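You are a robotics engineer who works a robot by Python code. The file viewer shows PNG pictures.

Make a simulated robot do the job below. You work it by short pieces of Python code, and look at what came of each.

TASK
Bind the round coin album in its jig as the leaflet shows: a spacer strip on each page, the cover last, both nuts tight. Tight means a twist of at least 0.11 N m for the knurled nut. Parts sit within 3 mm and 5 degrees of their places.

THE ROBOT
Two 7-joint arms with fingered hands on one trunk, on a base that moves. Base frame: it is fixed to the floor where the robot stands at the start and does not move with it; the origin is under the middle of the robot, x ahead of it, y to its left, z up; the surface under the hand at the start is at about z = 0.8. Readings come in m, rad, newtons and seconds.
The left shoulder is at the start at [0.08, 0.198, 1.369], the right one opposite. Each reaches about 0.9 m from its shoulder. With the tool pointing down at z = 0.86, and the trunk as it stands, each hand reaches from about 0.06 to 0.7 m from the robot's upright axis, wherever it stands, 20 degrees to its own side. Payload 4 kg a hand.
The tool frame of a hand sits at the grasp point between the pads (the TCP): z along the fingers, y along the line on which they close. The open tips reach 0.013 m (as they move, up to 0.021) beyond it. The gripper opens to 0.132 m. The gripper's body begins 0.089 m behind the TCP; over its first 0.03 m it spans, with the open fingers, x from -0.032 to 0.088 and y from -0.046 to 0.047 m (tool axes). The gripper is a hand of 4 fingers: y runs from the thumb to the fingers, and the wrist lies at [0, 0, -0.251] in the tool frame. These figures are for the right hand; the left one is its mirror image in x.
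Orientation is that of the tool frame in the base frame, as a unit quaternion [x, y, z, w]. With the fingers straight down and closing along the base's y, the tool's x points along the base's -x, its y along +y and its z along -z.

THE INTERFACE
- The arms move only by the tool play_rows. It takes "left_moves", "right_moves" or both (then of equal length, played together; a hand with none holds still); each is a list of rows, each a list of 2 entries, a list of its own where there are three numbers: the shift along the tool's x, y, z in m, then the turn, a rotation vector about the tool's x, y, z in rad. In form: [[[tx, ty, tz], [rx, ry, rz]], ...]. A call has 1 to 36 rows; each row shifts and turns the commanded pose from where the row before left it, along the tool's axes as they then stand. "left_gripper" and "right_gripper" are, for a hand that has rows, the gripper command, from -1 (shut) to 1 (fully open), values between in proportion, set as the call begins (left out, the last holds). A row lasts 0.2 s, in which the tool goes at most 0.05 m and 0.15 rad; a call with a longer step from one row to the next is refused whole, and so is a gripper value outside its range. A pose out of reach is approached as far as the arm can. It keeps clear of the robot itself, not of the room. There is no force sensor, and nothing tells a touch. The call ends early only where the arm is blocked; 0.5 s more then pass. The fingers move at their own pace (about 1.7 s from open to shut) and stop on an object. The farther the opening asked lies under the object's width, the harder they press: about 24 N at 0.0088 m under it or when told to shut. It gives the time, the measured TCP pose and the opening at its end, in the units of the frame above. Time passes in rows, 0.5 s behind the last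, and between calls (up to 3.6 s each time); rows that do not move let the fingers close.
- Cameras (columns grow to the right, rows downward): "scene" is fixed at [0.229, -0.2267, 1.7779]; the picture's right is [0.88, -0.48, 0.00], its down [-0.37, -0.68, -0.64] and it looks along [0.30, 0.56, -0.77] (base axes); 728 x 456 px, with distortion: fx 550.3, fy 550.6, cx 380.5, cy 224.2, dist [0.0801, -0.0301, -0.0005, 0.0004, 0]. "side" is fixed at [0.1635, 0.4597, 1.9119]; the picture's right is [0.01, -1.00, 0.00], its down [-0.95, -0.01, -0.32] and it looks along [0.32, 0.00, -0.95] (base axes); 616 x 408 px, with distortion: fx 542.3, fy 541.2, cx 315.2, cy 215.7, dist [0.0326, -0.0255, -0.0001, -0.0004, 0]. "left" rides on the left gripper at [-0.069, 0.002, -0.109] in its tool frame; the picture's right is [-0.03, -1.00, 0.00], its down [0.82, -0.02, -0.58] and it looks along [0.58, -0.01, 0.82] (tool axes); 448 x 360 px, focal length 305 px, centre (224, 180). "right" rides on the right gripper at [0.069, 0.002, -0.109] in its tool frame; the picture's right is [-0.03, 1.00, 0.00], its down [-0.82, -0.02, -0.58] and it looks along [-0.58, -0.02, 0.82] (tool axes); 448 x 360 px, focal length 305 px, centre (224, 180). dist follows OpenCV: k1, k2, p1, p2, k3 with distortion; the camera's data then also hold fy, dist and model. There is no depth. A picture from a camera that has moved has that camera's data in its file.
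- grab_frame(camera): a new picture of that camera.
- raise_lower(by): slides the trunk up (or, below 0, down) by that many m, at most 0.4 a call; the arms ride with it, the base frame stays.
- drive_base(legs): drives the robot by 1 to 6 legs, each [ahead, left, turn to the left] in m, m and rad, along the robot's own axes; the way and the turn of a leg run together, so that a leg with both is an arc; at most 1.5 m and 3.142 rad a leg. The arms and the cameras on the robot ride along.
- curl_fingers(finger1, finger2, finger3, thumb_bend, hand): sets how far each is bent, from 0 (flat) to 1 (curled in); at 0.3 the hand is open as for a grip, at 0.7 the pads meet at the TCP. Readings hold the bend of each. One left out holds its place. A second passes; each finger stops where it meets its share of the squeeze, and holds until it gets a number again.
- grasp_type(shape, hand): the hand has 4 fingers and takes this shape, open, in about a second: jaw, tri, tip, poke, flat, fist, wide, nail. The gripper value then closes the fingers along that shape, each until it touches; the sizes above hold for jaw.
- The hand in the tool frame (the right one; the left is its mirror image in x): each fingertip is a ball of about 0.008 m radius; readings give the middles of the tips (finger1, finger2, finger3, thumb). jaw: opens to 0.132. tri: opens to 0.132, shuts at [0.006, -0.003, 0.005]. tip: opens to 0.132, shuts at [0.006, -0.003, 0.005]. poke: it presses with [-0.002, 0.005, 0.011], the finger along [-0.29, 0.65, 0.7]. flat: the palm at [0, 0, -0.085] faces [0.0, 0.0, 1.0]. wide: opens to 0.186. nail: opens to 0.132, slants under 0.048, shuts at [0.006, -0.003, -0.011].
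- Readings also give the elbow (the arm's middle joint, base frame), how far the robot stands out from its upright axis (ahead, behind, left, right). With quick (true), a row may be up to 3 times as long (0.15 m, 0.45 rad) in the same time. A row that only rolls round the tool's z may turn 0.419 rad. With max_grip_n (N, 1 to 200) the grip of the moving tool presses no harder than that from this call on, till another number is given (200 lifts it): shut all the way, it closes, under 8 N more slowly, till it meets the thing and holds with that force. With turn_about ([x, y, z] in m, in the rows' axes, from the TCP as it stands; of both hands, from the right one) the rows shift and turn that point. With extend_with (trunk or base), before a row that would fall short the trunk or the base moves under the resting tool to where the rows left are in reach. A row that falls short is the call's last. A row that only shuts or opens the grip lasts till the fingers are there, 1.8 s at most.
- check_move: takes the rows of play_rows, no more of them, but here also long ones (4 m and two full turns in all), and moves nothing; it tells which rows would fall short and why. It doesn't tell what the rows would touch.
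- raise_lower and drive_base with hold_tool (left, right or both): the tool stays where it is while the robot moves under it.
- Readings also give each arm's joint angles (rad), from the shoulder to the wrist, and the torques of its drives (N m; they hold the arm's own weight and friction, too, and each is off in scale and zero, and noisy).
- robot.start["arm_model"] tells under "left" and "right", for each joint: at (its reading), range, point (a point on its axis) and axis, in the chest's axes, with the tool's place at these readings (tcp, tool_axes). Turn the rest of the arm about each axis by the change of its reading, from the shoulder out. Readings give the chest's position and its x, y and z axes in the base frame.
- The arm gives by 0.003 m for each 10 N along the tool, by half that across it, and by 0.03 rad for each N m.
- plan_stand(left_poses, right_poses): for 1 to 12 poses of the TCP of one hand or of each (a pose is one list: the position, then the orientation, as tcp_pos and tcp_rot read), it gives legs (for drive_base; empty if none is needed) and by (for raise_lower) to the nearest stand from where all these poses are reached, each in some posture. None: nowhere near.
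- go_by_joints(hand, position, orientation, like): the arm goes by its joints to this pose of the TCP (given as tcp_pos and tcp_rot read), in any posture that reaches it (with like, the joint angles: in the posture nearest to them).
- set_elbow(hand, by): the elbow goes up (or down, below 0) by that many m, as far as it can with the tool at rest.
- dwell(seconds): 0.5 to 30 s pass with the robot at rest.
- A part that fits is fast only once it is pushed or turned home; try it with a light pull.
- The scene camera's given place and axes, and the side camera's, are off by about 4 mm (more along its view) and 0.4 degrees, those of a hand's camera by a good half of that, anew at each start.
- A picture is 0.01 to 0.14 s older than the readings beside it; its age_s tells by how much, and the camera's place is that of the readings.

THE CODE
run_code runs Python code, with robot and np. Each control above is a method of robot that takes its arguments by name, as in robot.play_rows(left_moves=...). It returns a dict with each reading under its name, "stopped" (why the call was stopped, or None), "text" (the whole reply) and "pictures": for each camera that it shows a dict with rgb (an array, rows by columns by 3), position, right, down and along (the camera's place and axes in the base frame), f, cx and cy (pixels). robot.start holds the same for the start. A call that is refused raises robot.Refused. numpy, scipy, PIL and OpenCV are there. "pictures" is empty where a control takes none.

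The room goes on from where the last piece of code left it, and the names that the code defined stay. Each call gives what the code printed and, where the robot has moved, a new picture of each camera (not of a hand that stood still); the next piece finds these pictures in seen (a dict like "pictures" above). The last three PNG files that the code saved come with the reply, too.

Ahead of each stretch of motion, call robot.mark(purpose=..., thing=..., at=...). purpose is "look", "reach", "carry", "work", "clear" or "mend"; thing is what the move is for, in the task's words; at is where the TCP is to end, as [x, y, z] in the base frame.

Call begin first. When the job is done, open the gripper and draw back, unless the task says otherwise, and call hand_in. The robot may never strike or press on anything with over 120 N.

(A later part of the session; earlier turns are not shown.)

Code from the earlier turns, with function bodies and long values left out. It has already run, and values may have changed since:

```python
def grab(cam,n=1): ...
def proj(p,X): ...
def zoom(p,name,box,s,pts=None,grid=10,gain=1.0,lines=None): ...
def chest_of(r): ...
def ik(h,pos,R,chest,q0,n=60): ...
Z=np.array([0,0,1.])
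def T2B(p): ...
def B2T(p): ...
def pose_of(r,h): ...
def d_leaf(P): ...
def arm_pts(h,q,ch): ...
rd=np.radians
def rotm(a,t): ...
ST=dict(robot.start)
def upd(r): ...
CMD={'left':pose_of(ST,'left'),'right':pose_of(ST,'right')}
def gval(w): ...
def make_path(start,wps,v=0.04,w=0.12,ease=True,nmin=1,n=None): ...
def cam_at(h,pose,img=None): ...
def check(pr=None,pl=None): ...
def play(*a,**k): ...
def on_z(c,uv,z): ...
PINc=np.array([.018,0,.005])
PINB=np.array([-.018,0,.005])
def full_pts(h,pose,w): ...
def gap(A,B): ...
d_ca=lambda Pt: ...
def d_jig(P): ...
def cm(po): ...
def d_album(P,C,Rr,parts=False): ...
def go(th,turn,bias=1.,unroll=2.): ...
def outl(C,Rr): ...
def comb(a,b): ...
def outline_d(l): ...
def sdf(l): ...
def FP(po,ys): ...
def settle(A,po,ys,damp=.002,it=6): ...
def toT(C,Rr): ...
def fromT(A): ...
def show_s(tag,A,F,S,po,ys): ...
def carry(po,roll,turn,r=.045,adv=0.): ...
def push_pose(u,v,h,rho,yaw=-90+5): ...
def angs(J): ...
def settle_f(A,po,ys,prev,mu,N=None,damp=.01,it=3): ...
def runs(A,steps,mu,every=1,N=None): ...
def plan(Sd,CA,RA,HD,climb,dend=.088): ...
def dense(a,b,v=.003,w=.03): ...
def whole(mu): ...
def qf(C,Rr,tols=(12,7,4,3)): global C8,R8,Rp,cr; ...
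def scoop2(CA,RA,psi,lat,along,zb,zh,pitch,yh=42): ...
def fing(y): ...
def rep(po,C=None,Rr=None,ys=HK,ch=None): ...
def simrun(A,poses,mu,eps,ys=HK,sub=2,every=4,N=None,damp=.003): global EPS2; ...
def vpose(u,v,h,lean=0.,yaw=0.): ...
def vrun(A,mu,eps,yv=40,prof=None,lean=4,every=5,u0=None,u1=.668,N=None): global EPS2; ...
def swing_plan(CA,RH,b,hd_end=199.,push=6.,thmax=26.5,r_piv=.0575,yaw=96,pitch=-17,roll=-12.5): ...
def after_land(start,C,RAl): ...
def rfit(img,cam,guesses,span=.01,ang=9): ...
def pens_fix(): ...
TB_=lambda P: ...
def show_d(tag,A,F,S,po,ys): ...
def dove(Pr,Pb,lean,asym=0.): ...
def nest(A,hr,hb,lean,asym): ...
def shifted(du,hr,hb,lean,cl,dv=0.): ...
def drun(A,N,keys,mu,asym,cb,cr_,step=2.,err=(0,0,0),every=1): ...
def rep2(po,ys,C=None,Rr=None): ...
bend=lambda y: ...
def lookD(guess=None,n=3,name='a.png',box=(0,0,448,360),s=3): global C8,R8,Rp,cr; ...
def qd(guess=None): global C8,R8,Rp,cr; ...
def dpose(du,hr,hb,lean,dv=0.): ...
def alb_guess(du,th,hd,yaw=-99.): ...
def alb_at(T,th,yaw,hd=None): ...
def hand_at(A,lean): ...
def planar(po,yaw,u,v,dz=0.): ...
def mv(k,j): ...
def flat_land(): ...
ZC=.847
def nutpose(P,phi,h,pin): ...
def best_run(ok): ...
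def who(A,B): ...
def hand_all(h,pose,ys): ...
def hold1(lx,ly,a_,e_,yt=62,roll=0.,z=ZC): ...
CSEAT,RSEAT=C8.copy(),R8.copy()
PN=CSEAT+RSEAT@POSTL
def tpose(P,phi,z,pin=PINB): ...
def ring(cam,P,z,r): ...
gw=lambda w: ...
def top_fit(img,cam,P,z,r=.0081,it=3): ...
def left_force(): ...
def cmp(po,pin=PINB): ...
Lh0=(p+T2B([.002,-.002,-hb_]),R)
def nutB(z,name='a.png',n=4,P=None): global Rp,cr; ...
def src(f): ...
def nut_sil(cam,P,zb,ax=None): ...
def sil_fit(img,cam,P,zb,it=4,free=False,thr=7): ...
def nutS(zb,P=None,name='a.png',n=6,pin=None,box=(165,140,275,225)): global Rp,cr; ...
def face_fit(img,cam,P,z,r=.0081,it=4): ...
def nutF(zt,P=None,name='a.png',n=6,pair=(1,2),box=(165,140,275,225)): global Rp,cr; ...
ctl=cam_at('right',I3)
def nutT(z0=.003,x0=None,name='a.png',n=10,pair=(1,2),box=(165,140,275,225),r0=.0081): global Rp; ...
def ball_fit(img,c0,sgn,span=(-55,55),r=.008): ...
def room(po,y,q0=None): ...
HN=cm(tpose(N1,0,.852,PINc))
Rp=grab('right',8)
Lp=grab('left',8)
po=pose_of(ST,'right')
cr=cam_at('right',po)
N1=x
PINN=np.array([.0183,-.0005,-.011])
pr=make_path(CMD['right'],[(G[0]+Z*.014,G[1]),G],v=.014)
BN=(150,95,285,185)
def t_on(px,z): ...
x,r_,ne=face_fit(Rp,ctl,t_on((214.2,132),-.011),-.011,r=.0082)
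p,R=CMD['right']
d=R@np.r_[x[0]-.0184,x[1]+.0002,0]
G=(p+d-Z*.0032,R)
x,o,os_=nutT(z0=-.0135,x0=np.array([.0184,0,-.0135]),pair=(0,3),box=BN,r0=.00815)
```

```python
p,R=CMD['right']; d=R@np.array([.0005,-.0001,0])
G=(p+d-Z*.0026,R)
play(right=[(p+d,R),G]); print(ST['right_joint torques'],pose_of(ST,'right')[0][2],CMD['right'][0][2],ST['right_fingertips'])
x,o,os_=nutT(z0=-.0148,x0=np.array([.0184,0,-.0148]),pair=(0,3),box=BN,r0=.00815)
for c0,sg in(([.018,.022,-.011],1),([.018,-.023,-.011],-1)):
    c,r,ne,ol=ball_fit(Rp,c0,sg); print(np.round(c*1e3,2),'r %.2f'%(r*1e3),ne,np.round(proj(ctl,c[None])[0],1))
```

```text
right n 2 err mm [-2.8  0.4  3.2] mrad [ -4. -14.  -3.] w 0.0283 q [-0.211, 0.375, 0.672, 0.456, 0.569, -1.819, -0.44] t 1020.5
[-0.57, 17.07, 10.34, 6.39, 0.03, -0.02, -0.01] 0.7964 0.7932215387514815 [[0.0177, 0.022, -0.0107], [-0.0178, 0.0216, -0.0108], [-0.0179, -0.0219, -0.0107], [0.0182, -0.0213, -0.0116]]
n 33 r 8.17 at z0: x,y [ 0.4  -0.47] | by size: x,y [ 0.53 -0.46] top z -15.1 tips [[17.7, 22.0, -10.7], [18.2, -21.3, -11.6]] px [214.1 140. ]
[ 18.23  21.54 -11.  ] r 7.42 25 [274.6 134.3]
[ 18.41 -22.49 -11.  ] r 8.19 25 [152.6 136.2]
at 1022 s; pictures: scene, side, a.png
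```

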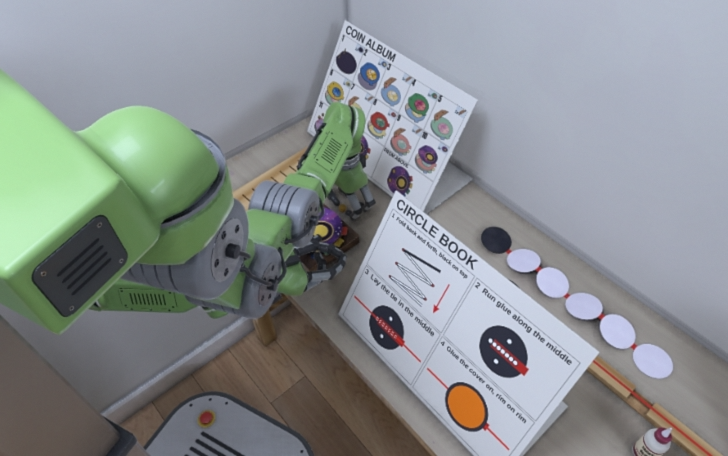

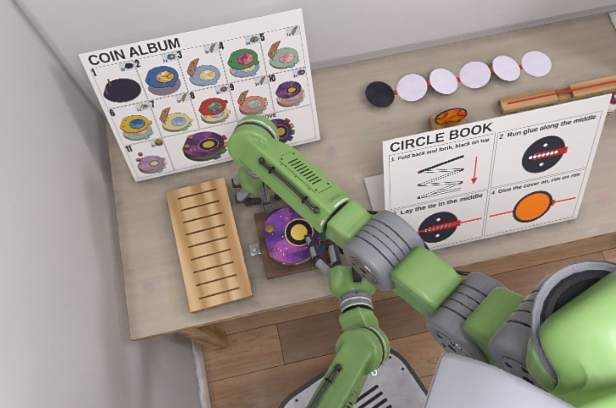

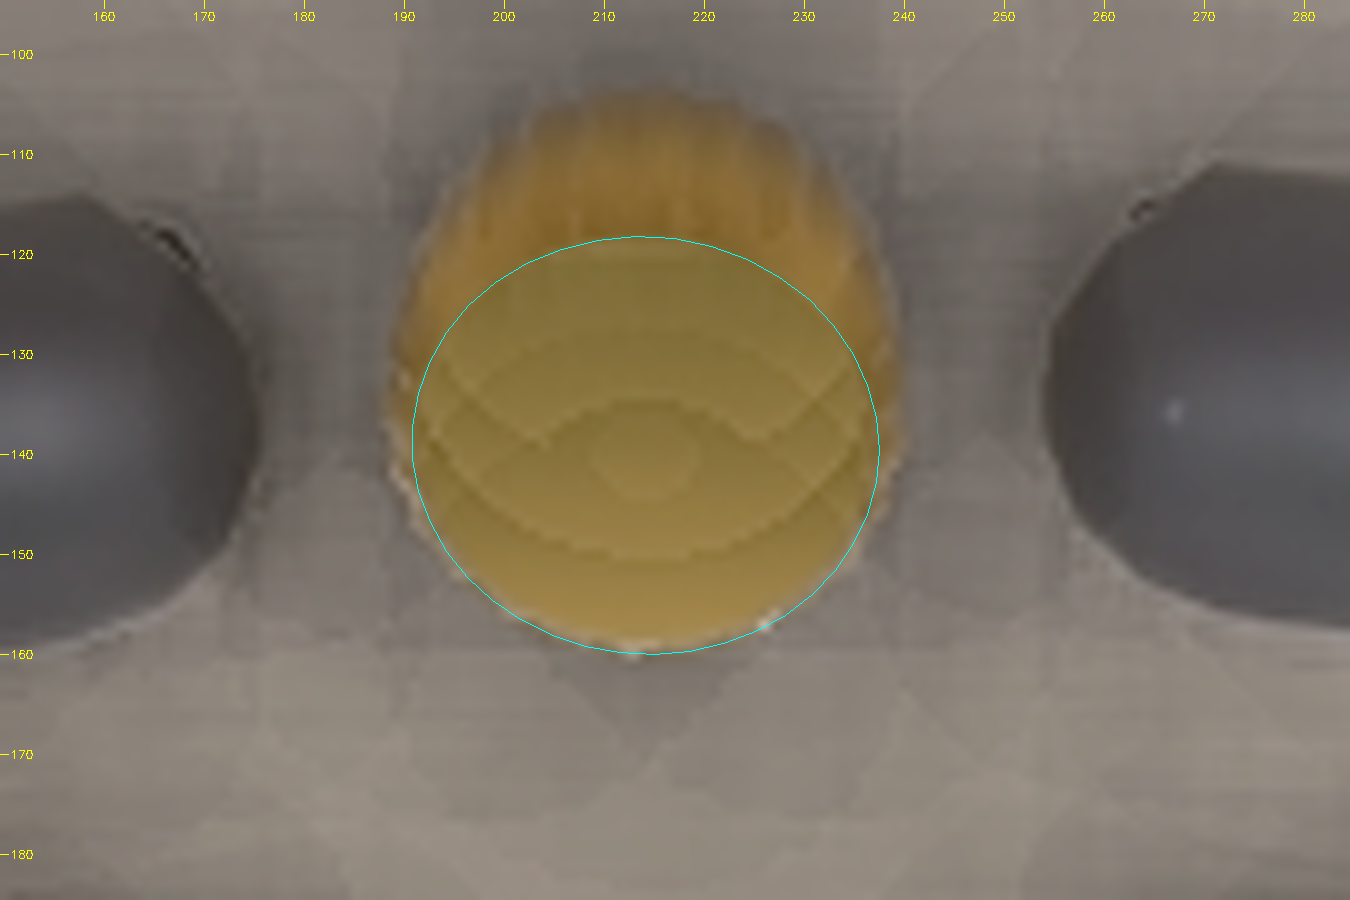

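```python
play(right=[CMD['right']]*2,rg=-1,max_grip_n=5); print(ST['right_fingertips'],ST['right_bend'],ST['right_joint torques'])
fr=[grab('right',1) for i in range(5)]
def far_edge(img,lo=140,hi=185):
    A=img['avg']; Y=(A[...,0]+A[...,1]-2*A[...,2])[:,210:219].mean(1); g=np.gradient(Y); i=lo+np.argmin(g[lo:hi]); w=np.clip(-g[i-2:i+3],0,None); return float((w*np.arange(i-2,i+3)).sum()/w.sum())
print([round(far_edge(f),1) for f in [Rp]+fr])
Rp=fr[-1]; zoom(Rp,'a.png',(130,80,300,230),7,grid=10,gain=1.7)
```

```text
right n 2 err mm [-3.2  1.1  3.8] mrad [ -3. -10.  -3.] w 0.0104 q [-0.211, 0.382, 0.668, 0.45, 0.571, -1.82, -0.442] t 1026.3
[[0.018, 0.0147, -0.0113], [-0.018, 0.0103, -0.0111], [-0.0185, -0.0093, -0.0108], [0.0183, -0.0147, -0.0107]] [0.72, 0.74, 0.74, 0.56] [0.55, 16.11, 11.38, 6.9, -0.09, -0.13, 0.02]
[159.1, 159.9, 160.0, 161.7, 162.8, 164.1]
at 1027 s; pictures: scene, right, side, a.png
```

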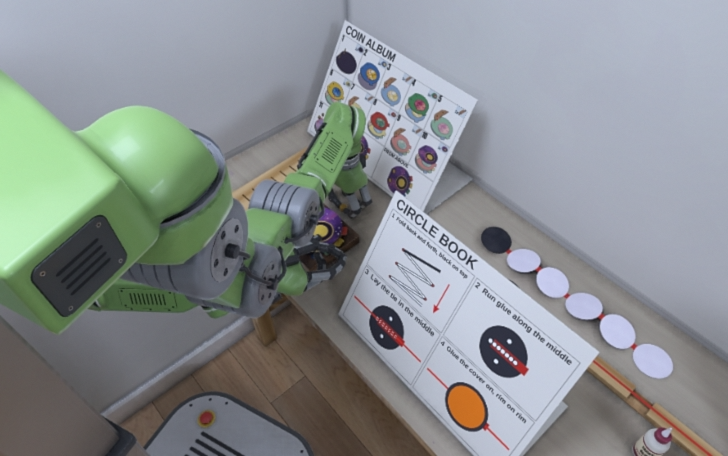

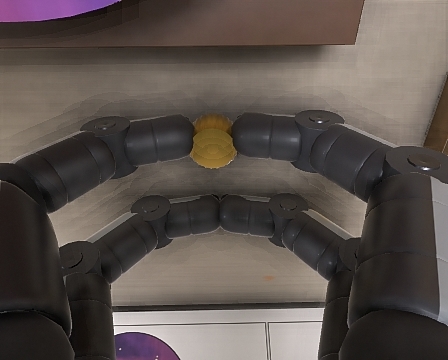

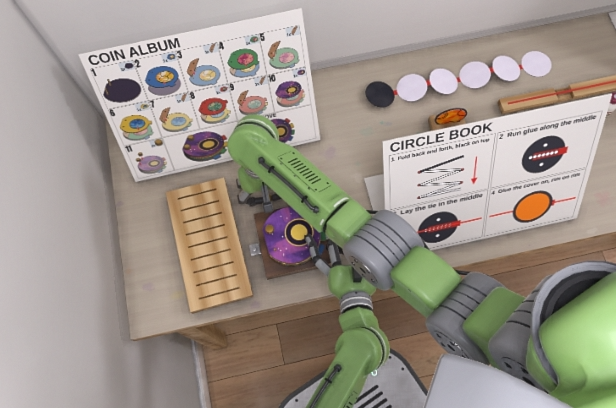

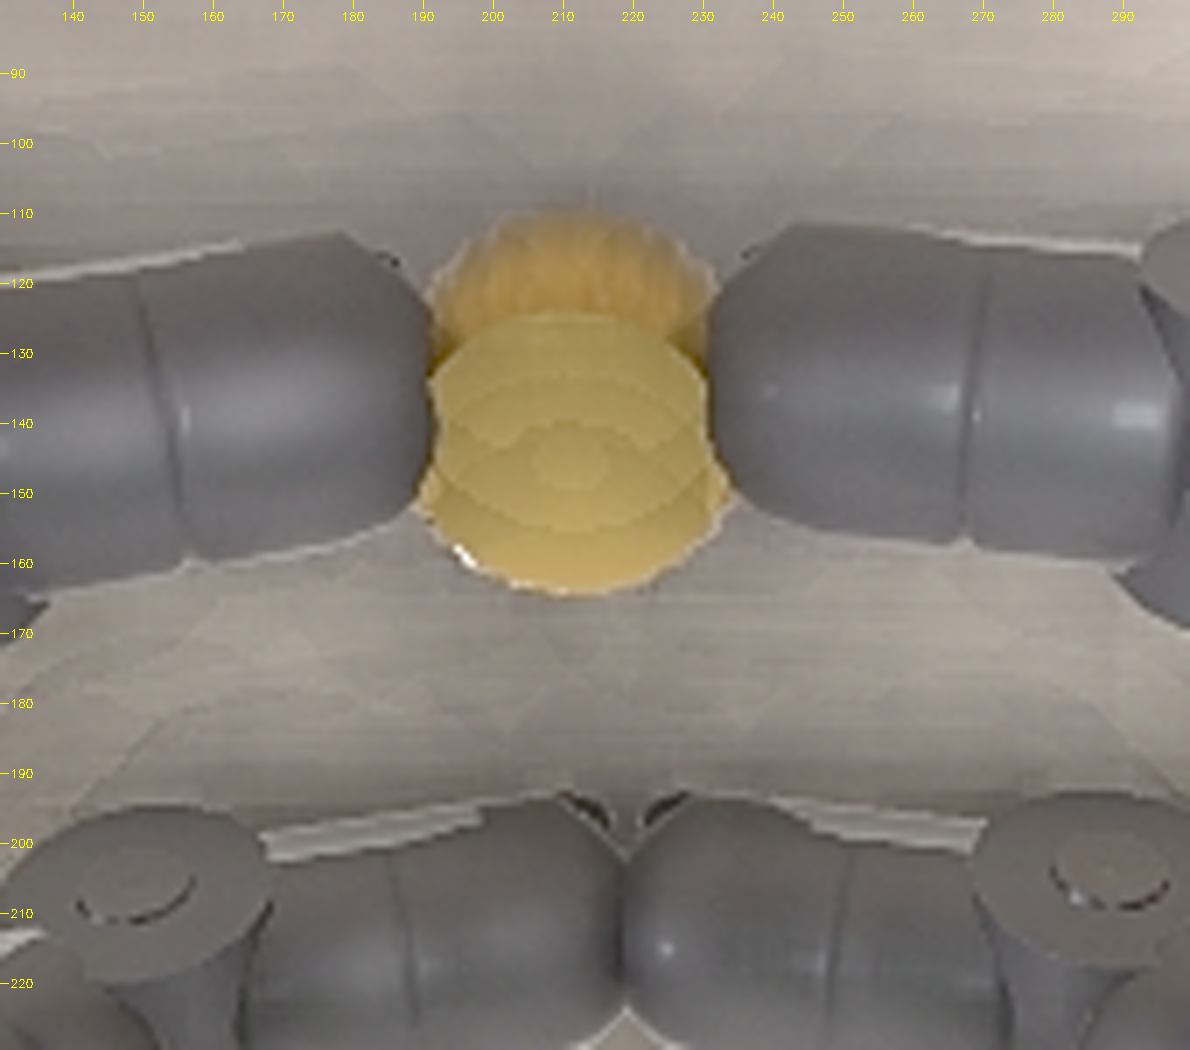

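```python
Rp=grab('right',6); zoom(Rp,'b.png',(130,80,300,230),6,grid=10,gain=1.7)
def find_nut(img,z,rows=(90,215)):
    A=img['avg']; m=((A[...,0]+A[...,1]-2*A[...,2])>45); m[:rows[0]]=0; m[rows[1]:]=0; m[:,:150]=0; m[:,290:]=0
    ys,xs=np.nonzero(m); cx=np.median(xs); fe=np.percentile(ys[np.abs(xs-cx)<5],99); return t_on((cx,fe),z)+[.0081,0,0]
x0=find_nut(Rp,-.0148); x,r_,ne=face_fit(Rp,ctl,x0,-.0148); print(np.round(x0*1e3,2),np.round(x*1e3,2),r_,ne)
p,R=CMD['right']; up=p+Z*.0052; d=R@np.r_[x[0]-.0186,x[1]+.0003,0]
pL,RL=CMD['left']; pl=[(pL+Z*z,RL) for z in(.005,.010,.015)]
robot.mark(purpose='mend',thing='second knurled nut',at=(p+d).tolist())
play(right=[(p+Z*.0025,R),(up,R),(up,R)],left=pl,rg=gval(.028),max_grip_n=20); left_force(); print(ST['right_fingertips'])
play(right=[(up+d*.25,R),(up+d*.65,R),(up+d*.95,R),(p+d+Z*.0026,R)]); print(ST['right_joint torques'],pose_of(ST,'right')[0][2],CMD['right'][0][2])
x,o,os_=nutT(z0=-.0145,x0=np.array([.0184,0,-.0145]),pair=(0,3),box=BN,r0=.00815)
```

```text
[  1.62  -1.96 -14.8 ] [  1.91  -1.72 -14.8 ] 0.008168139782237205 42
right n 3 err mm [-2.6 -0.   0.3] mrad [ -3. -10.  -3.] w 0.0269 q [-0.209, 0.37, 0.684, 0.456, 0.578, -1.833, -0.436] t 1032.3
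left n 3 err mm [-2.7 -2.  -0.9] mrad [ 2.  4. -1.] w 0.032 q [-1.126, -0.297, 0.215, 1.698, 1.946, 0.852, 2.279] t 1032.3
left pushes N [ 2.4 -0.1 -0.9] thumb local [-13.6 -37.1  15. ] finger1 local [-44.9 -70.8  19.3]
[[0.0177, 0.022, -0.0108], [-0.0189, 0.0216, -0.0107], [-0.0176, -0.0213, -0.0103], [0.0177, -0.0247, -0.0104]]
right n 4 err mm [-2.   0.   1.6] mrad [ -3. -10.  -3.] w 0.0283 q [-0.19, 0.469, 0.595, 0.412, 0.555, -1.784, -0.478] t 1033.5
[0.55, 21.2, 12.99, 7.99, -0.18, -0.06, 0.1] 0.7972 0.7955870625616488
n 26 r 8.46 at z0: x,y [0.85 0.91] | by size: x,y [2.64 1.05] top z -18.0 tips [[17.7, 22.0, -10.8], [18.7, -22.1, -10.4]] px [216.8 138.4]
at 1034 s; pictures: scene, right, left, side, b.png, a.png
```

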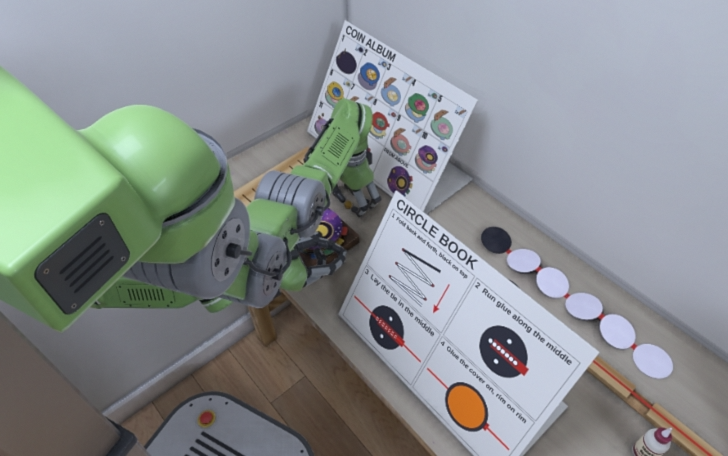

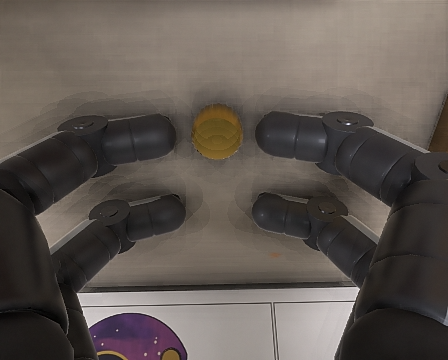

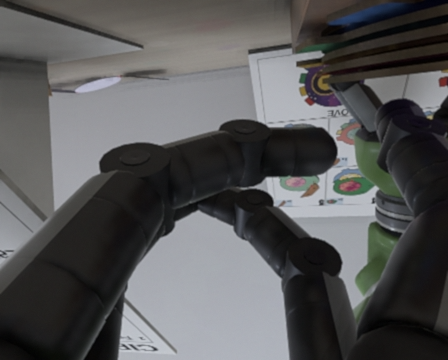

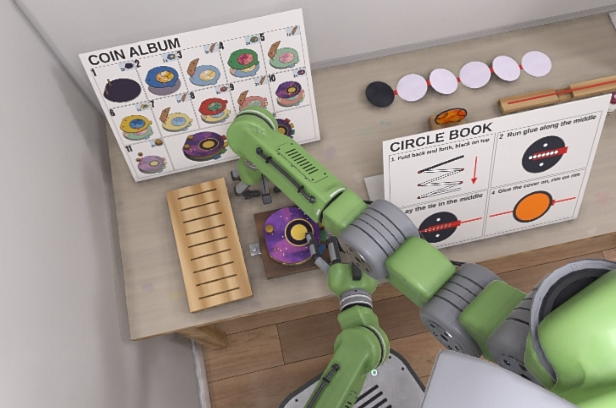

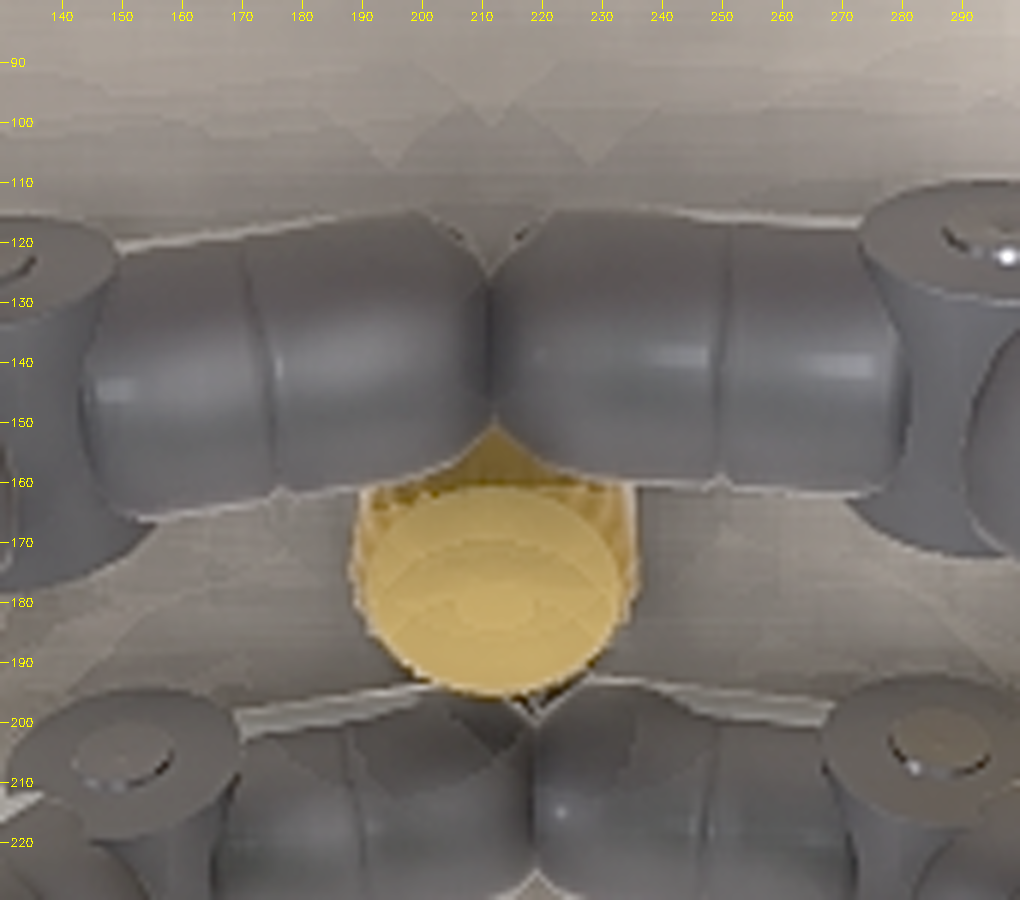

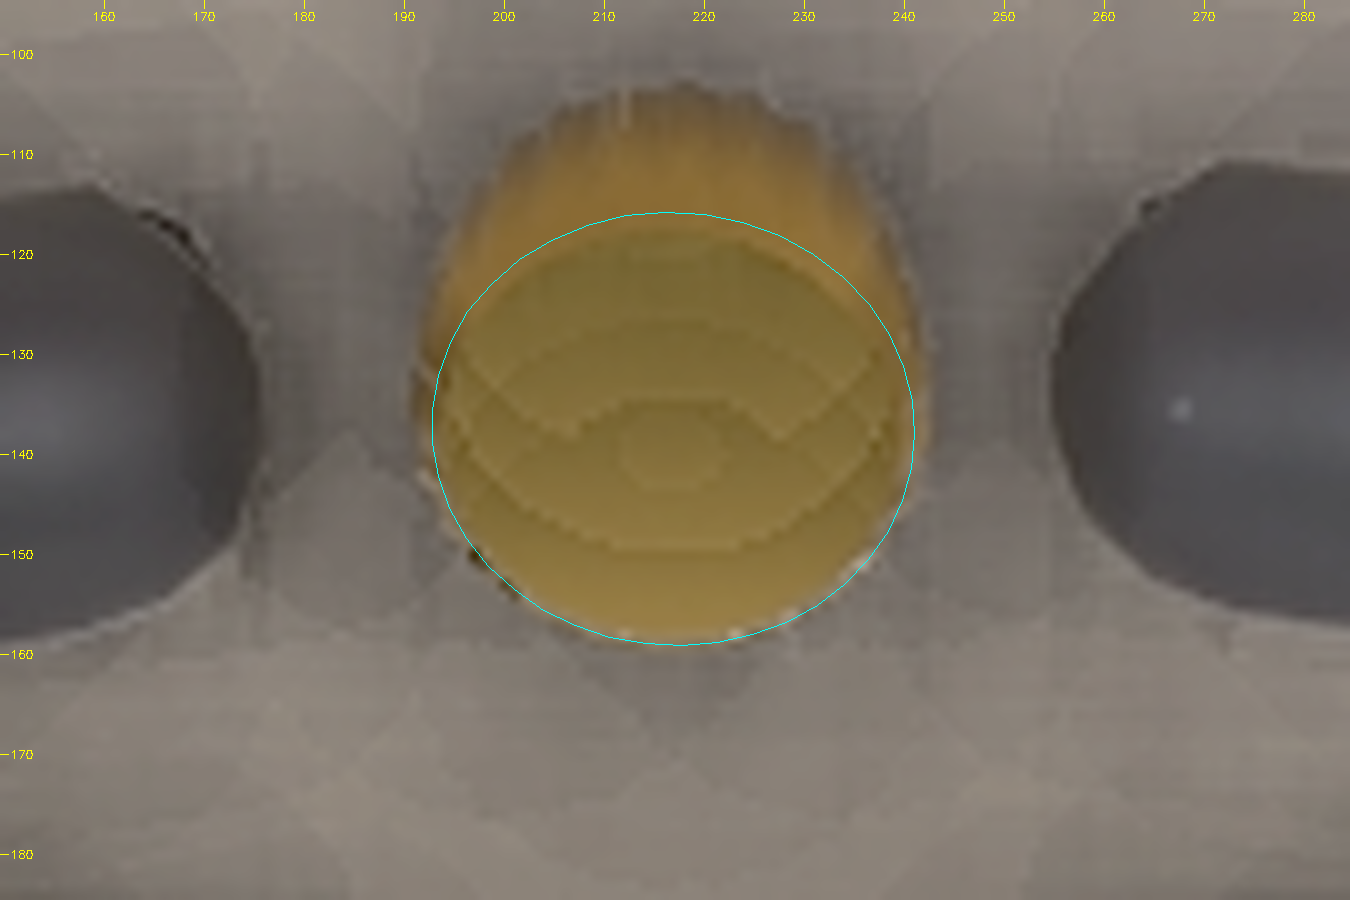

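```python
print(far_edge(Rp))
p,R=CMD['right']; d=R@np.array([.0003,.0004,0]); G=(p+d-Z*.0015,R)
play(right=[(p+d,R),G]); print(ST['right_joint torques'],pose_of(ST,'right')[0][2])
Rp=grab('right',6); fe=far_edge(Rp); print(fe); zoom(Rp,'b.png',BN,8,grid=10,gain=1.5)
if 158.0<fe<159.6:
    play(right=[G]*2,rg=-1,max_grip_n=5); print(ST['right_fingertips'],ST['right_bend'],ST['right_joint torques'])
    fr=[grab('right',1) for i in range(8)]; print([round(far_edge(f),1) for f in fr])
    Rp=fr[-1]; zoom(Rp,'a.png',(130,80,300,230),7,grid=10,gain=1.7)
```

```text
158.62283423608937
right n 2 err mm [-1.6 -0.2  2.9] mrad [ -2. -12.  -3.] w 0.0285 q [-0.19, 0.469, 0.595, 0.414, 0.555, -1.784, -0.478] t 1034.1
[0.59, 18.36, 11.32, 8.25, -0.03, 0.02, 0.09] 0.797
158.28857719371464
right n 2 err mm [-1.9 -0.1  2.6] mrad [ -1. -12.  -1.] w 0.0149 q [-0.19, 0.469, 0.595, 0.412, 0.555, -1.784, -0.478] t 1035.0
[[0.0179, 0.0151, -0.0107], [-0.0183, 0.0122, -0.0114], [-0.0179, -0.0125, -0.0107], [0.018, -0.0161, -0.0108]] [0.71, 0.72, 0.72, 0.55] [0.23, 19.26, 11.54, 7.62, -0.07, -0.16, 0.04]
[159.3, 159.3, 159.3, 159.3, 159.3, 159.3, 159.3, 159.3]
at 1035 s; pictures: scene, right, side, b.png, a.png
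```

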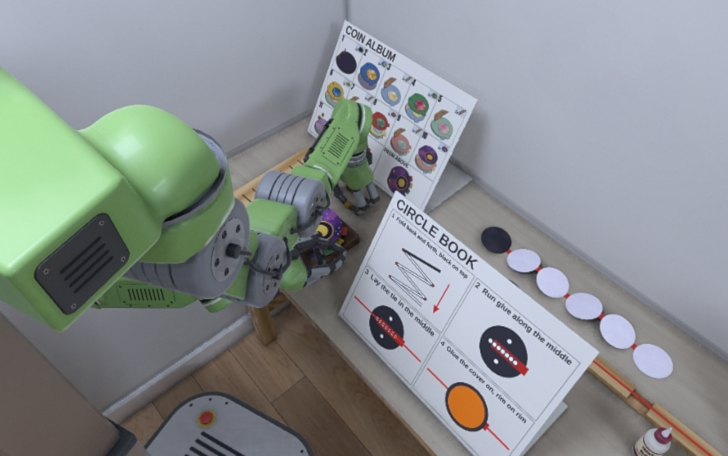

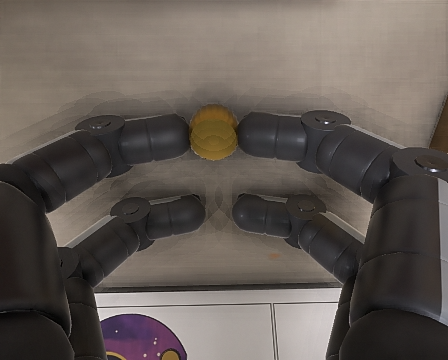

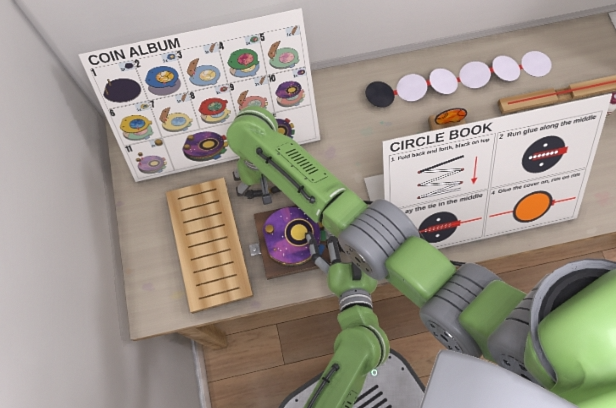

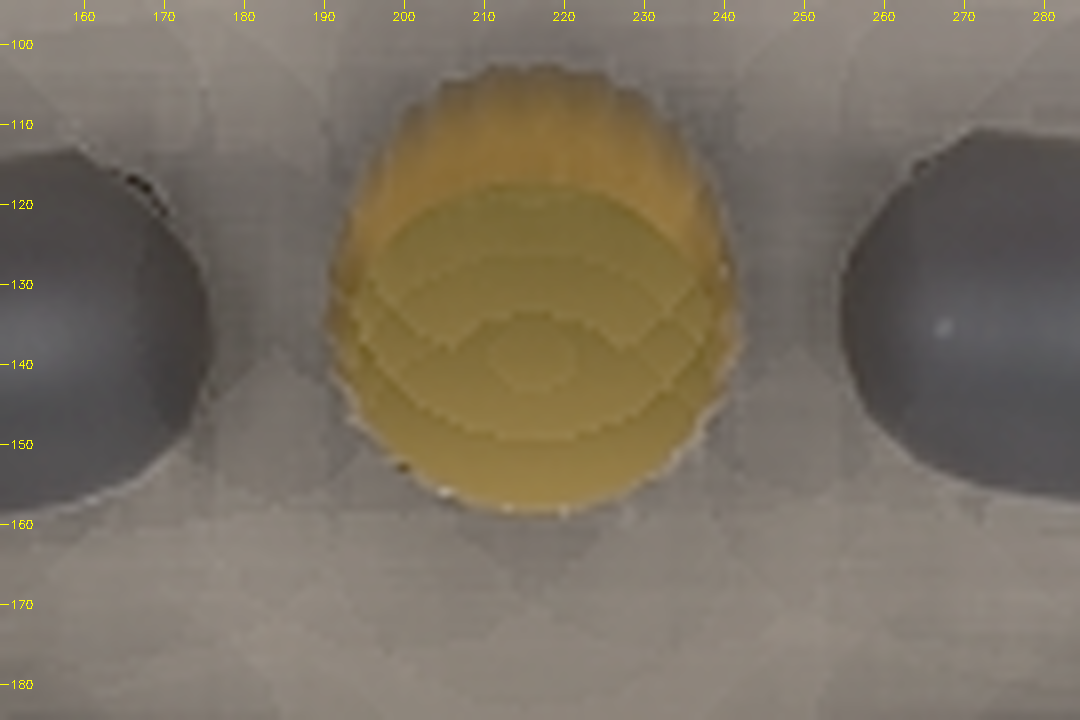

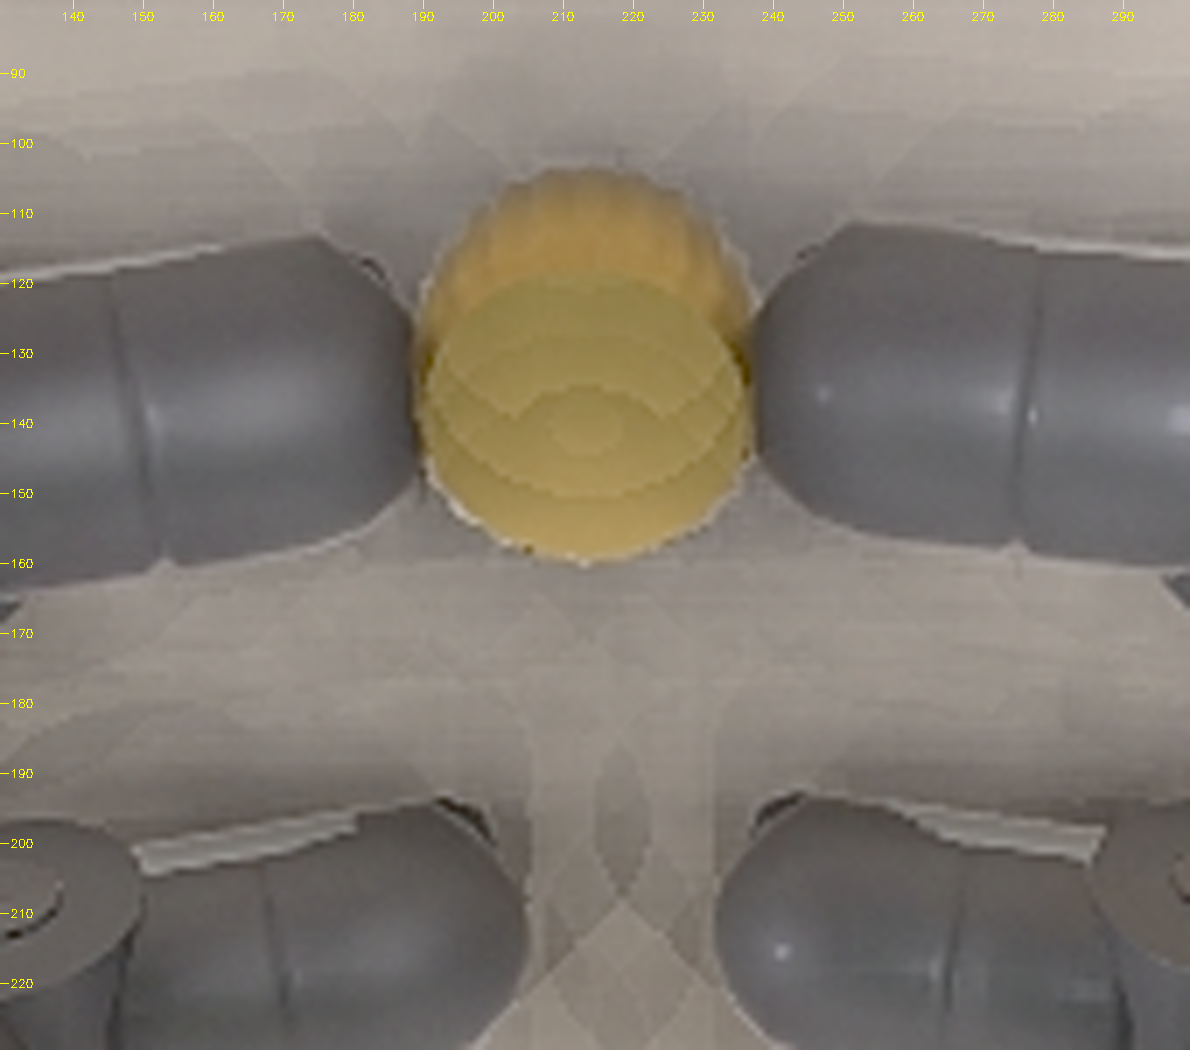

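```python
for i in range(3):
    upd(robot.dwell(seconds=.5)); Rp=grab('right',2); fe=far_edge(Rp); print(ST['time'],round(fe,2),ST['right_fingertips'],ST['right_joint torques'])
    if abs(fe-159.3)>2.5: break
zoom(Rp,'a.png',(130,80,300,230),7,grid=10,gain=1.7)
```

```text
1035.5 159.3 [[0.0181, 0.0168, -0.011], [-0.0173, 0.0073, -0.0116], [-0.018, -0.0071, -0.0109], [0.0182, -0.0182, -0.0108]] [-0.28, 17.53, 11.39, 7.58, -0.1, -0.24, 0.13]
1036.0 160.43 [[0.018, 0.0154, -0.0122], [-0.0179, 0.0051, -0.0122], [-0.0185, -0.0066, -0.0123], [0.0182, -0.015, -0.0122]] [0.48, 19.72, 11.44, 7.91, 0.0, -0.22, 0.02]
1036.5 160.35 [[0.018, 0.0154, -0.0122], [-0.0179, 0.0051, -0.0122], [-0.0185, -0.0066, -0.0123], [0.0182, -0.015, -0.0122]] [0.17, 20.58, 11.81, 8.35, -0.01, 0.14, 0.03]
at 1037 s; pictures: scene, right, side, a.png
```

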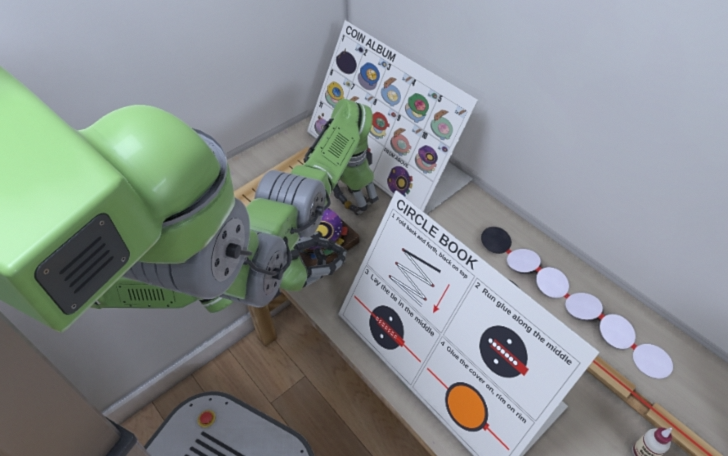

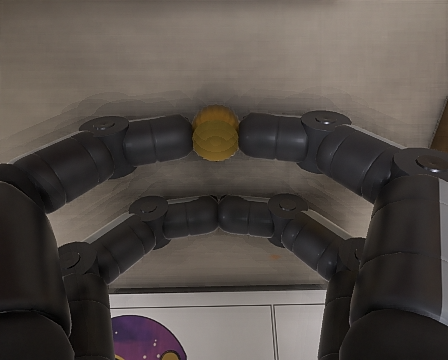

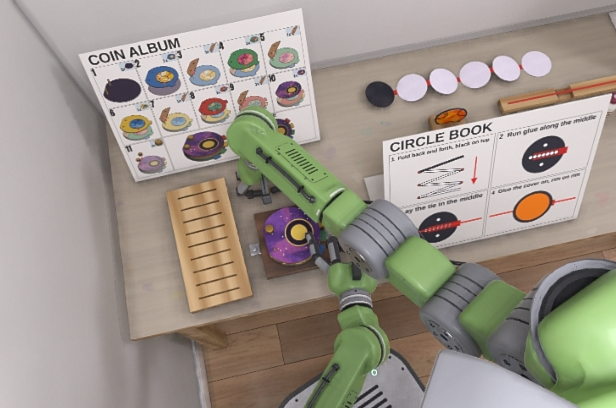

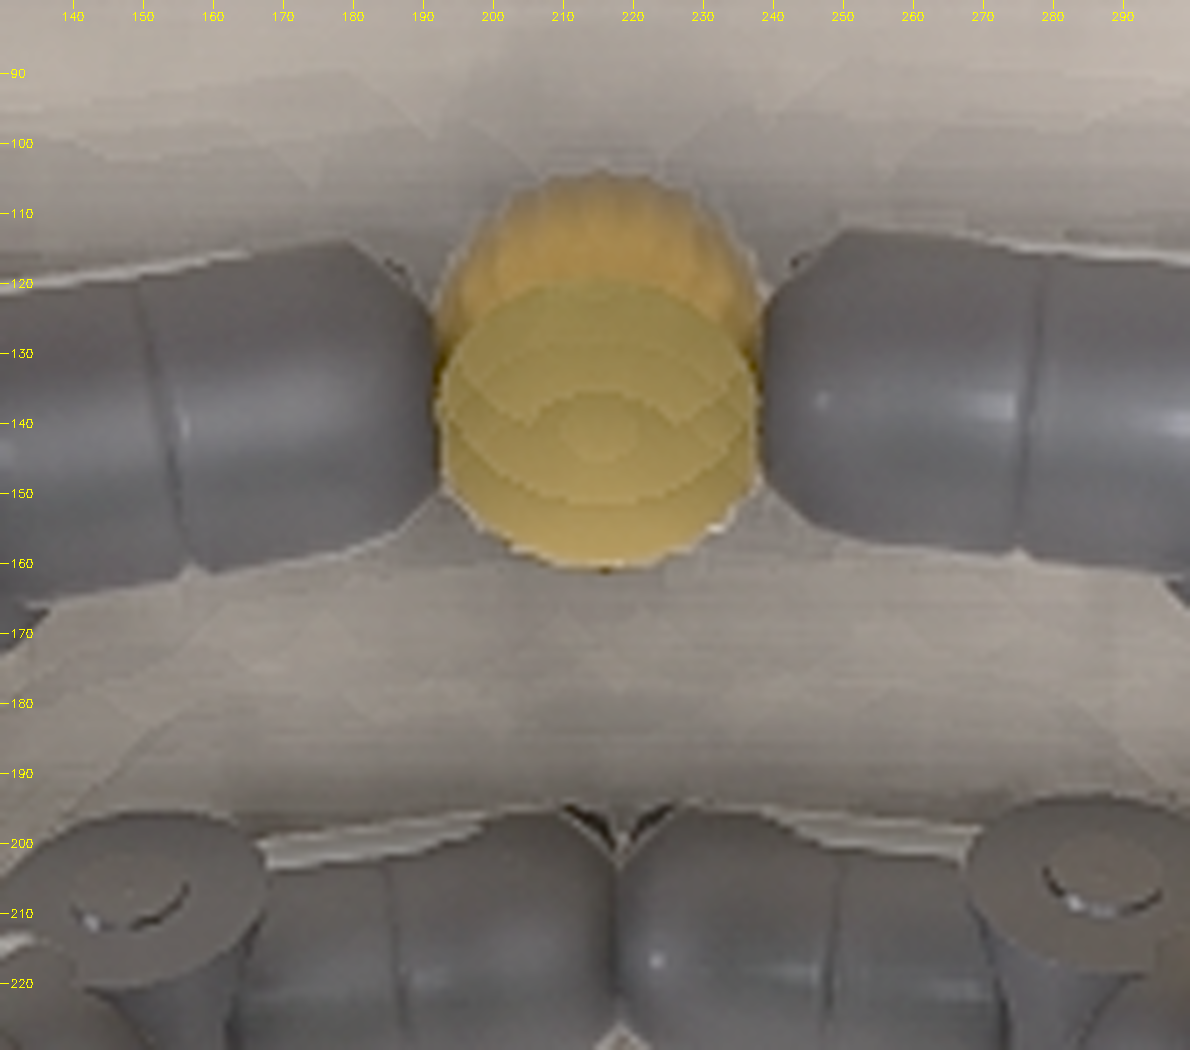

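```python
def nail_pts(po,yA=15.2,yB=6):
    pts=[];rad=[]
    for x,y in((18,yA),(-18,yB)):
        for s in(1,-1):
            J=np.array([[x,s*y,-12],[x,s*(y+22),-18],[x,s*(y+34),-44],[x,s*32,-90]])*1e-3
            for i,(r0,r1) in enumerate(((.0092,.0105),(.0105,.0115),(.0115,.013))):
                for t in np.linspace(0,1,6): pts.append(J[i]+(J[i+1]-J[i])*t); rad.append(r0+(r1-r0)*t)
    b,rb=full_pts('right',po,0.); return np.r_[po[0]+np.array(pts)@po[1].T,b[60:]],np.r_[rad,rb[60:]]
def left_all(pl,q=None):
    ch=chest_of(ST); q,e=ik('left',*pl,ch,np.array(ST['left_joint angles']) if q is None else q)
    LHh=hand_all('left',pl,[8,8,8,72]); LA=arm_pts('left',q,ch); return (np.r_[LHh[0],LA[0]],np.r_[LHh[1],LA[1]]),q,e
def roomN(po,LL,q0=None,yA=15.2,yB=6):
    ch=chest_of(ST); a,r=nail_pts(po,yA,yB); P=B2T(a); D=d_album(a,CSEAT,RSEAT,parts=True)-r
    rack=(comb(comb(.493-P[:,1],P[:,0]-.755),P[:,2]-.824)-r).min()
    q,e=ik('right',*po,ch,np.array(ST['right_joint angles']) if q0 is None else q0); RA_=arm_pts('right',q,ch)
    g=gap(LL,(np.r_[a,RA_[0]],np.r_[r,RA_[1]]))
    return 'cover %.1f farnut %.1f jig %.0f rack %.0f leaflet %.0f circle %.0f left %.0f ik %.4f q7 %.2f'%(D[0].min()*1e3,D[-2].min()*1e3,(d_jig(a)-r).min()*1e3,rack*1e3,(d_ca(P)-r).min()*1e3,min((d_leaf(a)-r).min(),(d_leaf(RA_[0])-RA_[1]).min())*1e3,g*1e3,e,q[6]),q
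PINN=np.array([.0183,.0002,-.012]); NBN=.0085   # nut's underside below the balls
pL,RL=CMD['left']; LB=(pL-.05*RL[:,2]+Z*.004,RL); LL,qlb,e=left_all(LB); print(np.round(B2T(LB[0]),3),np.round(qlb,2),e)
q=None
for phi in(0,40,80,100,110,120,130,140,150,160,170):
    s,q=roomN(tpose(PN,phi,ZC+.003+NBN,PINN),LL,q); print(phi,s)
check(None,make_path(CMD['left'],[LB],v=.012))
```

```text
[0.518 0.284 0.894] [-1.21 -0.42  0.24  1.84  1.9   0.96  2.26] 5.796754169198621e-05
0 cover 2.3 farnut -8.7 jig 25 rack 42 leaflet 198 circle 154 left 18 ik 0.0000 q7 -0.11
40 cover 2.3 farnut -6.7 jig 25 rack 37 leaflet 191 circle 155 left 34 ik 0.0000 q7 -0.76
80 cover 2.3 farnut -4.9 jig 25 rack 39 leaflet 199 circle 152 left 25 ik 0.0000 q7 -1.39
100 cover 2.3 farnut -4.8 jig 25 rack 39 leaflet 199 circle 150 left 20 ik 0.0000 q7 -1.71
110 cover 2.3 farnut -1.8 jig 25 rack 38 leaflet 201 circle 153 left 17 ik 0.0001 q7 -1.87
120 cover 2.3 farnut 3.7 jig 25 rack 37 leaflet 203 circle 157 left 15 ik 0.0001 q7 -2.03
130 cover 2.3 farnut 9.6 jig 25 rack 37 leaflet 207 circle 159 left 13 ik 0.0001 q7 -2.19
140 cover 2.3 farnut 15.0 jig 25 rack 37 leaflet 211 circle 159 left 10 ik 0.0001 q7 -2.36
150 cover 2.3 farnut 19.6 jig 25 rack 38 leaflet 216 circle 159 left 7 ik 0.0001 q7 -2.52
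160 cover 2.3 farnut 23.3 jig 25 rack 41 leaflet 221 circle 158 left 6 ik 0.0001 q7 -2.69
170 cover 2.3 farnut 26.0 jig 25 rack 42 leaflet 219 circle 157 left 5 ik 0.0001 q7 -2.85
every row is in reach
at 1037 s; pictures: scene, side
```

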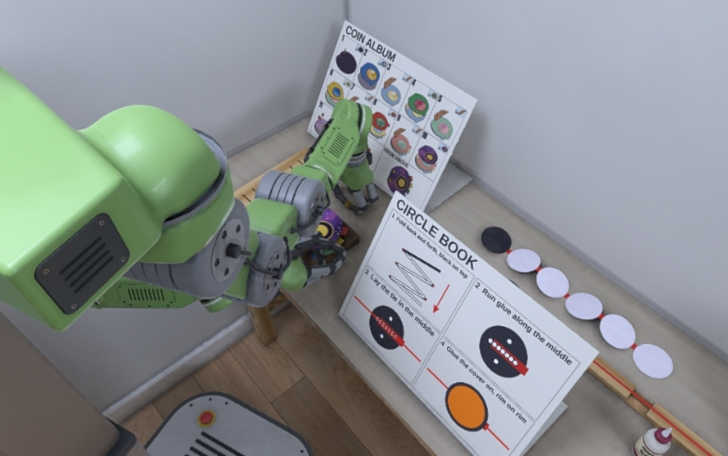

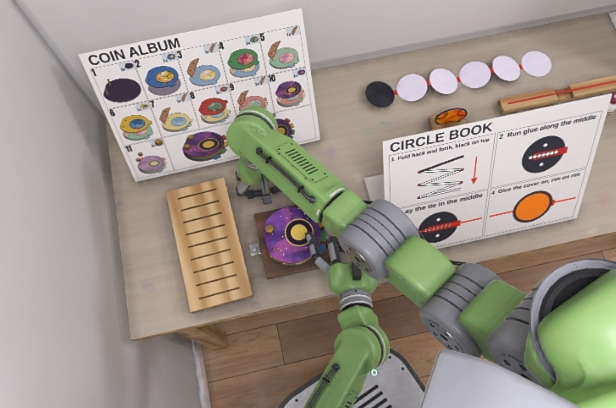

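```python
for back,dv,dz in((.04,-.025,.002),(.05,-.03,0),(.07,-.02,0),(.08,-.03,-.005)):
    LB=(pL-back*RL[:,2]+T2B([0,dv,dz]),RL); LL,qlb,e=left_all(LB); P=B2T(LL[0])
    print(back,dv,np.round(B2T(LB[0]),3),np.round(qlb,2),'circle %.0f table %.0f album %.0f'%((d_leaf(LL[0])-LL[1]).min()*1e3,(P[:,2]-LL[1]).min()*1e3-798.6,(d_album(LL[0],CSEAT,RSEAT)-LL[1]).min()*1e3))
    for phi in(125,170): print('   ',phi,roomN(tpose(PN,phi,ZC+.003+NBN,PINN),LL)[0][-32:])
    check(None,make_path(CMD['left'],[LB],v=.012))
```

```text
0.04 -0.025 [0.527 0.257 0.889] [-1.25 -0.34  0.24  1.76  1.86  1.    2.28] circle 35 table 40 album 26
    125 le 160 left 3 ik 0.0000 q7 -2.12
    170 e 157 left -2 ik 0.0000 q7 -2.86
every row is in reach
0.05 -0.03 [0.518 0.254 0.89 ] [-1.28 -0.35  0.24  1.77  1.84  1.04  2.29] circle 39 table 41 album 31
    125 le 160 left 4 ik 0.0000 q7 -2.12
    170 e 157 left -2 ik 0.0000 q7 -2.86
every row is in reach
0.07 -0.02 [0.499 0.267 0.897] [-1.31 -0.42  0.25  1.84  1.82  1.07  2.29] circle 62 table 48 album 40
    125 e 160 left 15 ik 0.0000 q7 -2.12
    170 le 157 left 6 ik 0.0000 q7 -2.86
every row is in reach
0.08 -0.03 [0.49  0.258 0.895] [-1.36 -0.41  0.24  1.83  1.77  1.12  2.31] circle 62 table 47 album 47
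    125 e 160 left 15 ik 0.0000 q7 -2.12
    170 le 157 left 8 ik 0.0000 q7 -2.86
every row is in reach
at 1037 s; pictures: scene, side
```

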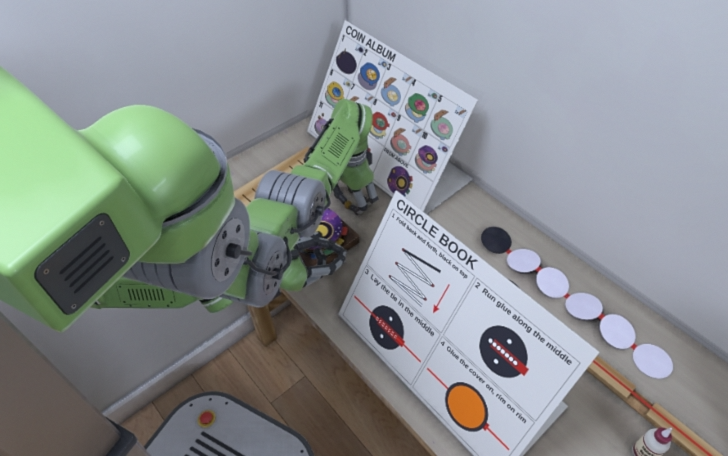

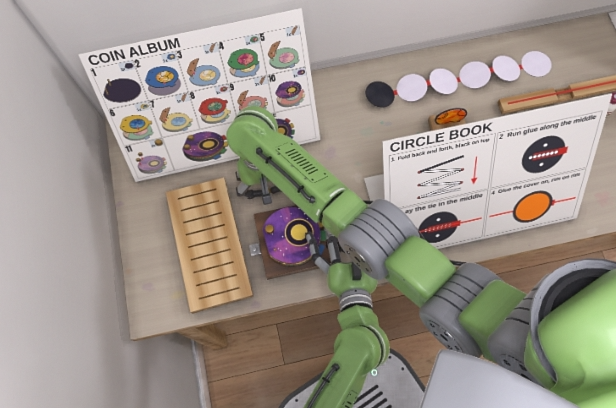

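```python
ch=chest_of(ST); RS=[]; q=None
for phi in(170,125,60,0):
    po=tpose(PN,phi,ZC+.003+NBN,PINN); a,r=nail_pts(po); q,e=ik('right',*po,ch,np.array(ST['right_joint angles']) if q is None else q); A=arm_pts('right',q,ch); RS.append((np.r_[a,A[0]],np.r_[r,A[1]]))
for phi in(120,0,-120):
    po=tpose(PN,phi,ZC+.009,PINB); a,r=hand_all('right',po,[22]*4); q,e=ik('right',*po,ch,q); A=arm_pts('right',q,ch); RS.append((np.r_[a,A[0]],np.r_[r,A[1]]))
RALL=(np.vstack([x[0] for x in RS]),np.concatenate([x[1] for x in RS]))
def near_pair(A,B):
    D=np.linalg.norm(A[0][:,None]-B[0][None],axis=2)-A[1][:,None]-B[1]; i,j=np.unravel_index(D.argmin(),D.shape); return round(D.min()*1e3),np.round(B2T(A[0][i]),3),A[1][i],np.round(B2T(B[0][j]),3),B[1][j]
print(near_pair(LL,RALL)); print(near_pair(left_all((Lh0[0]-Z*.004,Lh0[1]))[0],RS[5]))
res=[]
for du in(-.05,-.07,-.09,-.11):
  for dv in(-.02,0,.02,.04,.06):
    for dz in(-.01,0,.01):
      for yaw in(0,12,24,34):
        Rz=rotm(Z,rd(yaw)); w=pL-.251*RL[:,2]; R_=Rz@RL; p_=w+T2B([du,dv,dz])+.251*R_[:,2]
        L_,ql,e=left_all((p_,R_))
        if e>1e-3: continue
        g=gap(L_,RALL); al=(d_album(L_[0],CSEAT,RSEAT)-L_[1]).min(); c=cam_at('left',(p_,R_)); px=proj(c,(PN+Z*.004)[None])[0]
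        if g>.02 and al>.012: res.append((abs(px[0]-224),du,dv,dz,yaw,round(g*1e3),round(al*1e3),np.round(px),np.round(ql,2),np.round(B2T(p_+R_@[-.069,0,-.109]),3)))
res.sort(key=lambda x:x[0]); print(len(res))
for r_ in res[:12]: print(r_[1:])
```

```text
(8, array([0.341, 0.282, 0.95 ]), np.float64(0.04), array([0.378, 0.254, 1.042]), np.float64(0.055))
(14, array([0.525, 0.35 , 0.871]), np.float64(0.0105), array([0.528, 0.38 , 0.885]), np.float64(0.009000000000000001))
109
(-0.09, 0.02, 0, 24, 21, 51, array([223., 102.]), array([-1.33, -0.5 ,  0.2 ,  1.88,  1.5 ,  1.51,  2.45]), array([0.345, 0.371, 0.846]))
(-0.09, 0.02, -0.01, 24, 22, 46, array([225., 117.]), array([-1.33, -0.49,  0.18,  1.85,  1.49,  1.5 ,  2.49]), array([0.345, 0.371, 0.836]))
(-0.09, 0.02, 0.01, 24, 21, 52, array([222.,  88.]), array([-1.33, -0.52,  0.21,  1.9 ,  1.5 ,  1.52,  2.42]), array([0.345, 0.371, 0.856]))
(-0.11, 0.02, -0.01, 24, 41, 64, array([219., 116.]), array([-1.42, -0.52,  0.18,  1.87,  1.45,  1.6 ,  2.49]), array([0.325, 0.371, 0.836]))
(-0.11, 0.02, 0, 24, 40, 68, array([218., 103.]), array([-1.42, -0.54,  0.2 ,  1.9 ,  1.45,  1.61,  2.45]), array([0.325, 0.371, 0.846]))
(-0.11, 0.02, 0.01, 24, 40, 72, array([216.,  89.]), array([-1.42, -0.55,  0.21,  1.92,  1.45,  1.62,  2.42]), array([0.325, 0.371, 0.856]))
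(-0.11, 0, 0.01, 24, 44, 72, array([242.,  86.]), array([-1.46, -0.5 ,  0.22,  1.88,  1.42,  1.68,  2.39]), array([0.325, 0.351, 0.856]))
(-0.11, 0, 0, 24, 44, 69, array([243., 100.]), array([-1.46, -0.49,  0.2 ,  1.86,  1.42,  1.67,  2.43]), array([0.325, 0.351, 0.846]))
(-0.11, 0, -0.01, 24, 45, 64, array([244., 113.]), array([-1.46, -0.47,  0.19,  1.83,  1.42,  1.66,  2.46]), array([0.325, 0.351, 0.836]))
(-0.09, 0, 0.01, 24, 25, 53, array([249.,  85.]), array([-1.38, -0.47,  0.22,  1.86,  1.47,  1.59,  2.4 ]), array([0.345, 0.351, 0.856]))
(-0.09, 0, 0, 24, 24, 51, array([251.,  99.]), array([-1.38, -0.46,  0.2 ,  1.84,  1.47,  1.58,  2.43]), array([0.345, 0.351, 0.846]))
(-0.09, -0.02, -0.01, 34, 35, 57, array([197., 119.]), array([-1.42, -0.4 ,  0.2 ,  1.76,  1.34,  1.84,  2.41]), array([0.337, 0.348, 0.836]))
at 1037 s; pictures: none, as the robot has not moved
```

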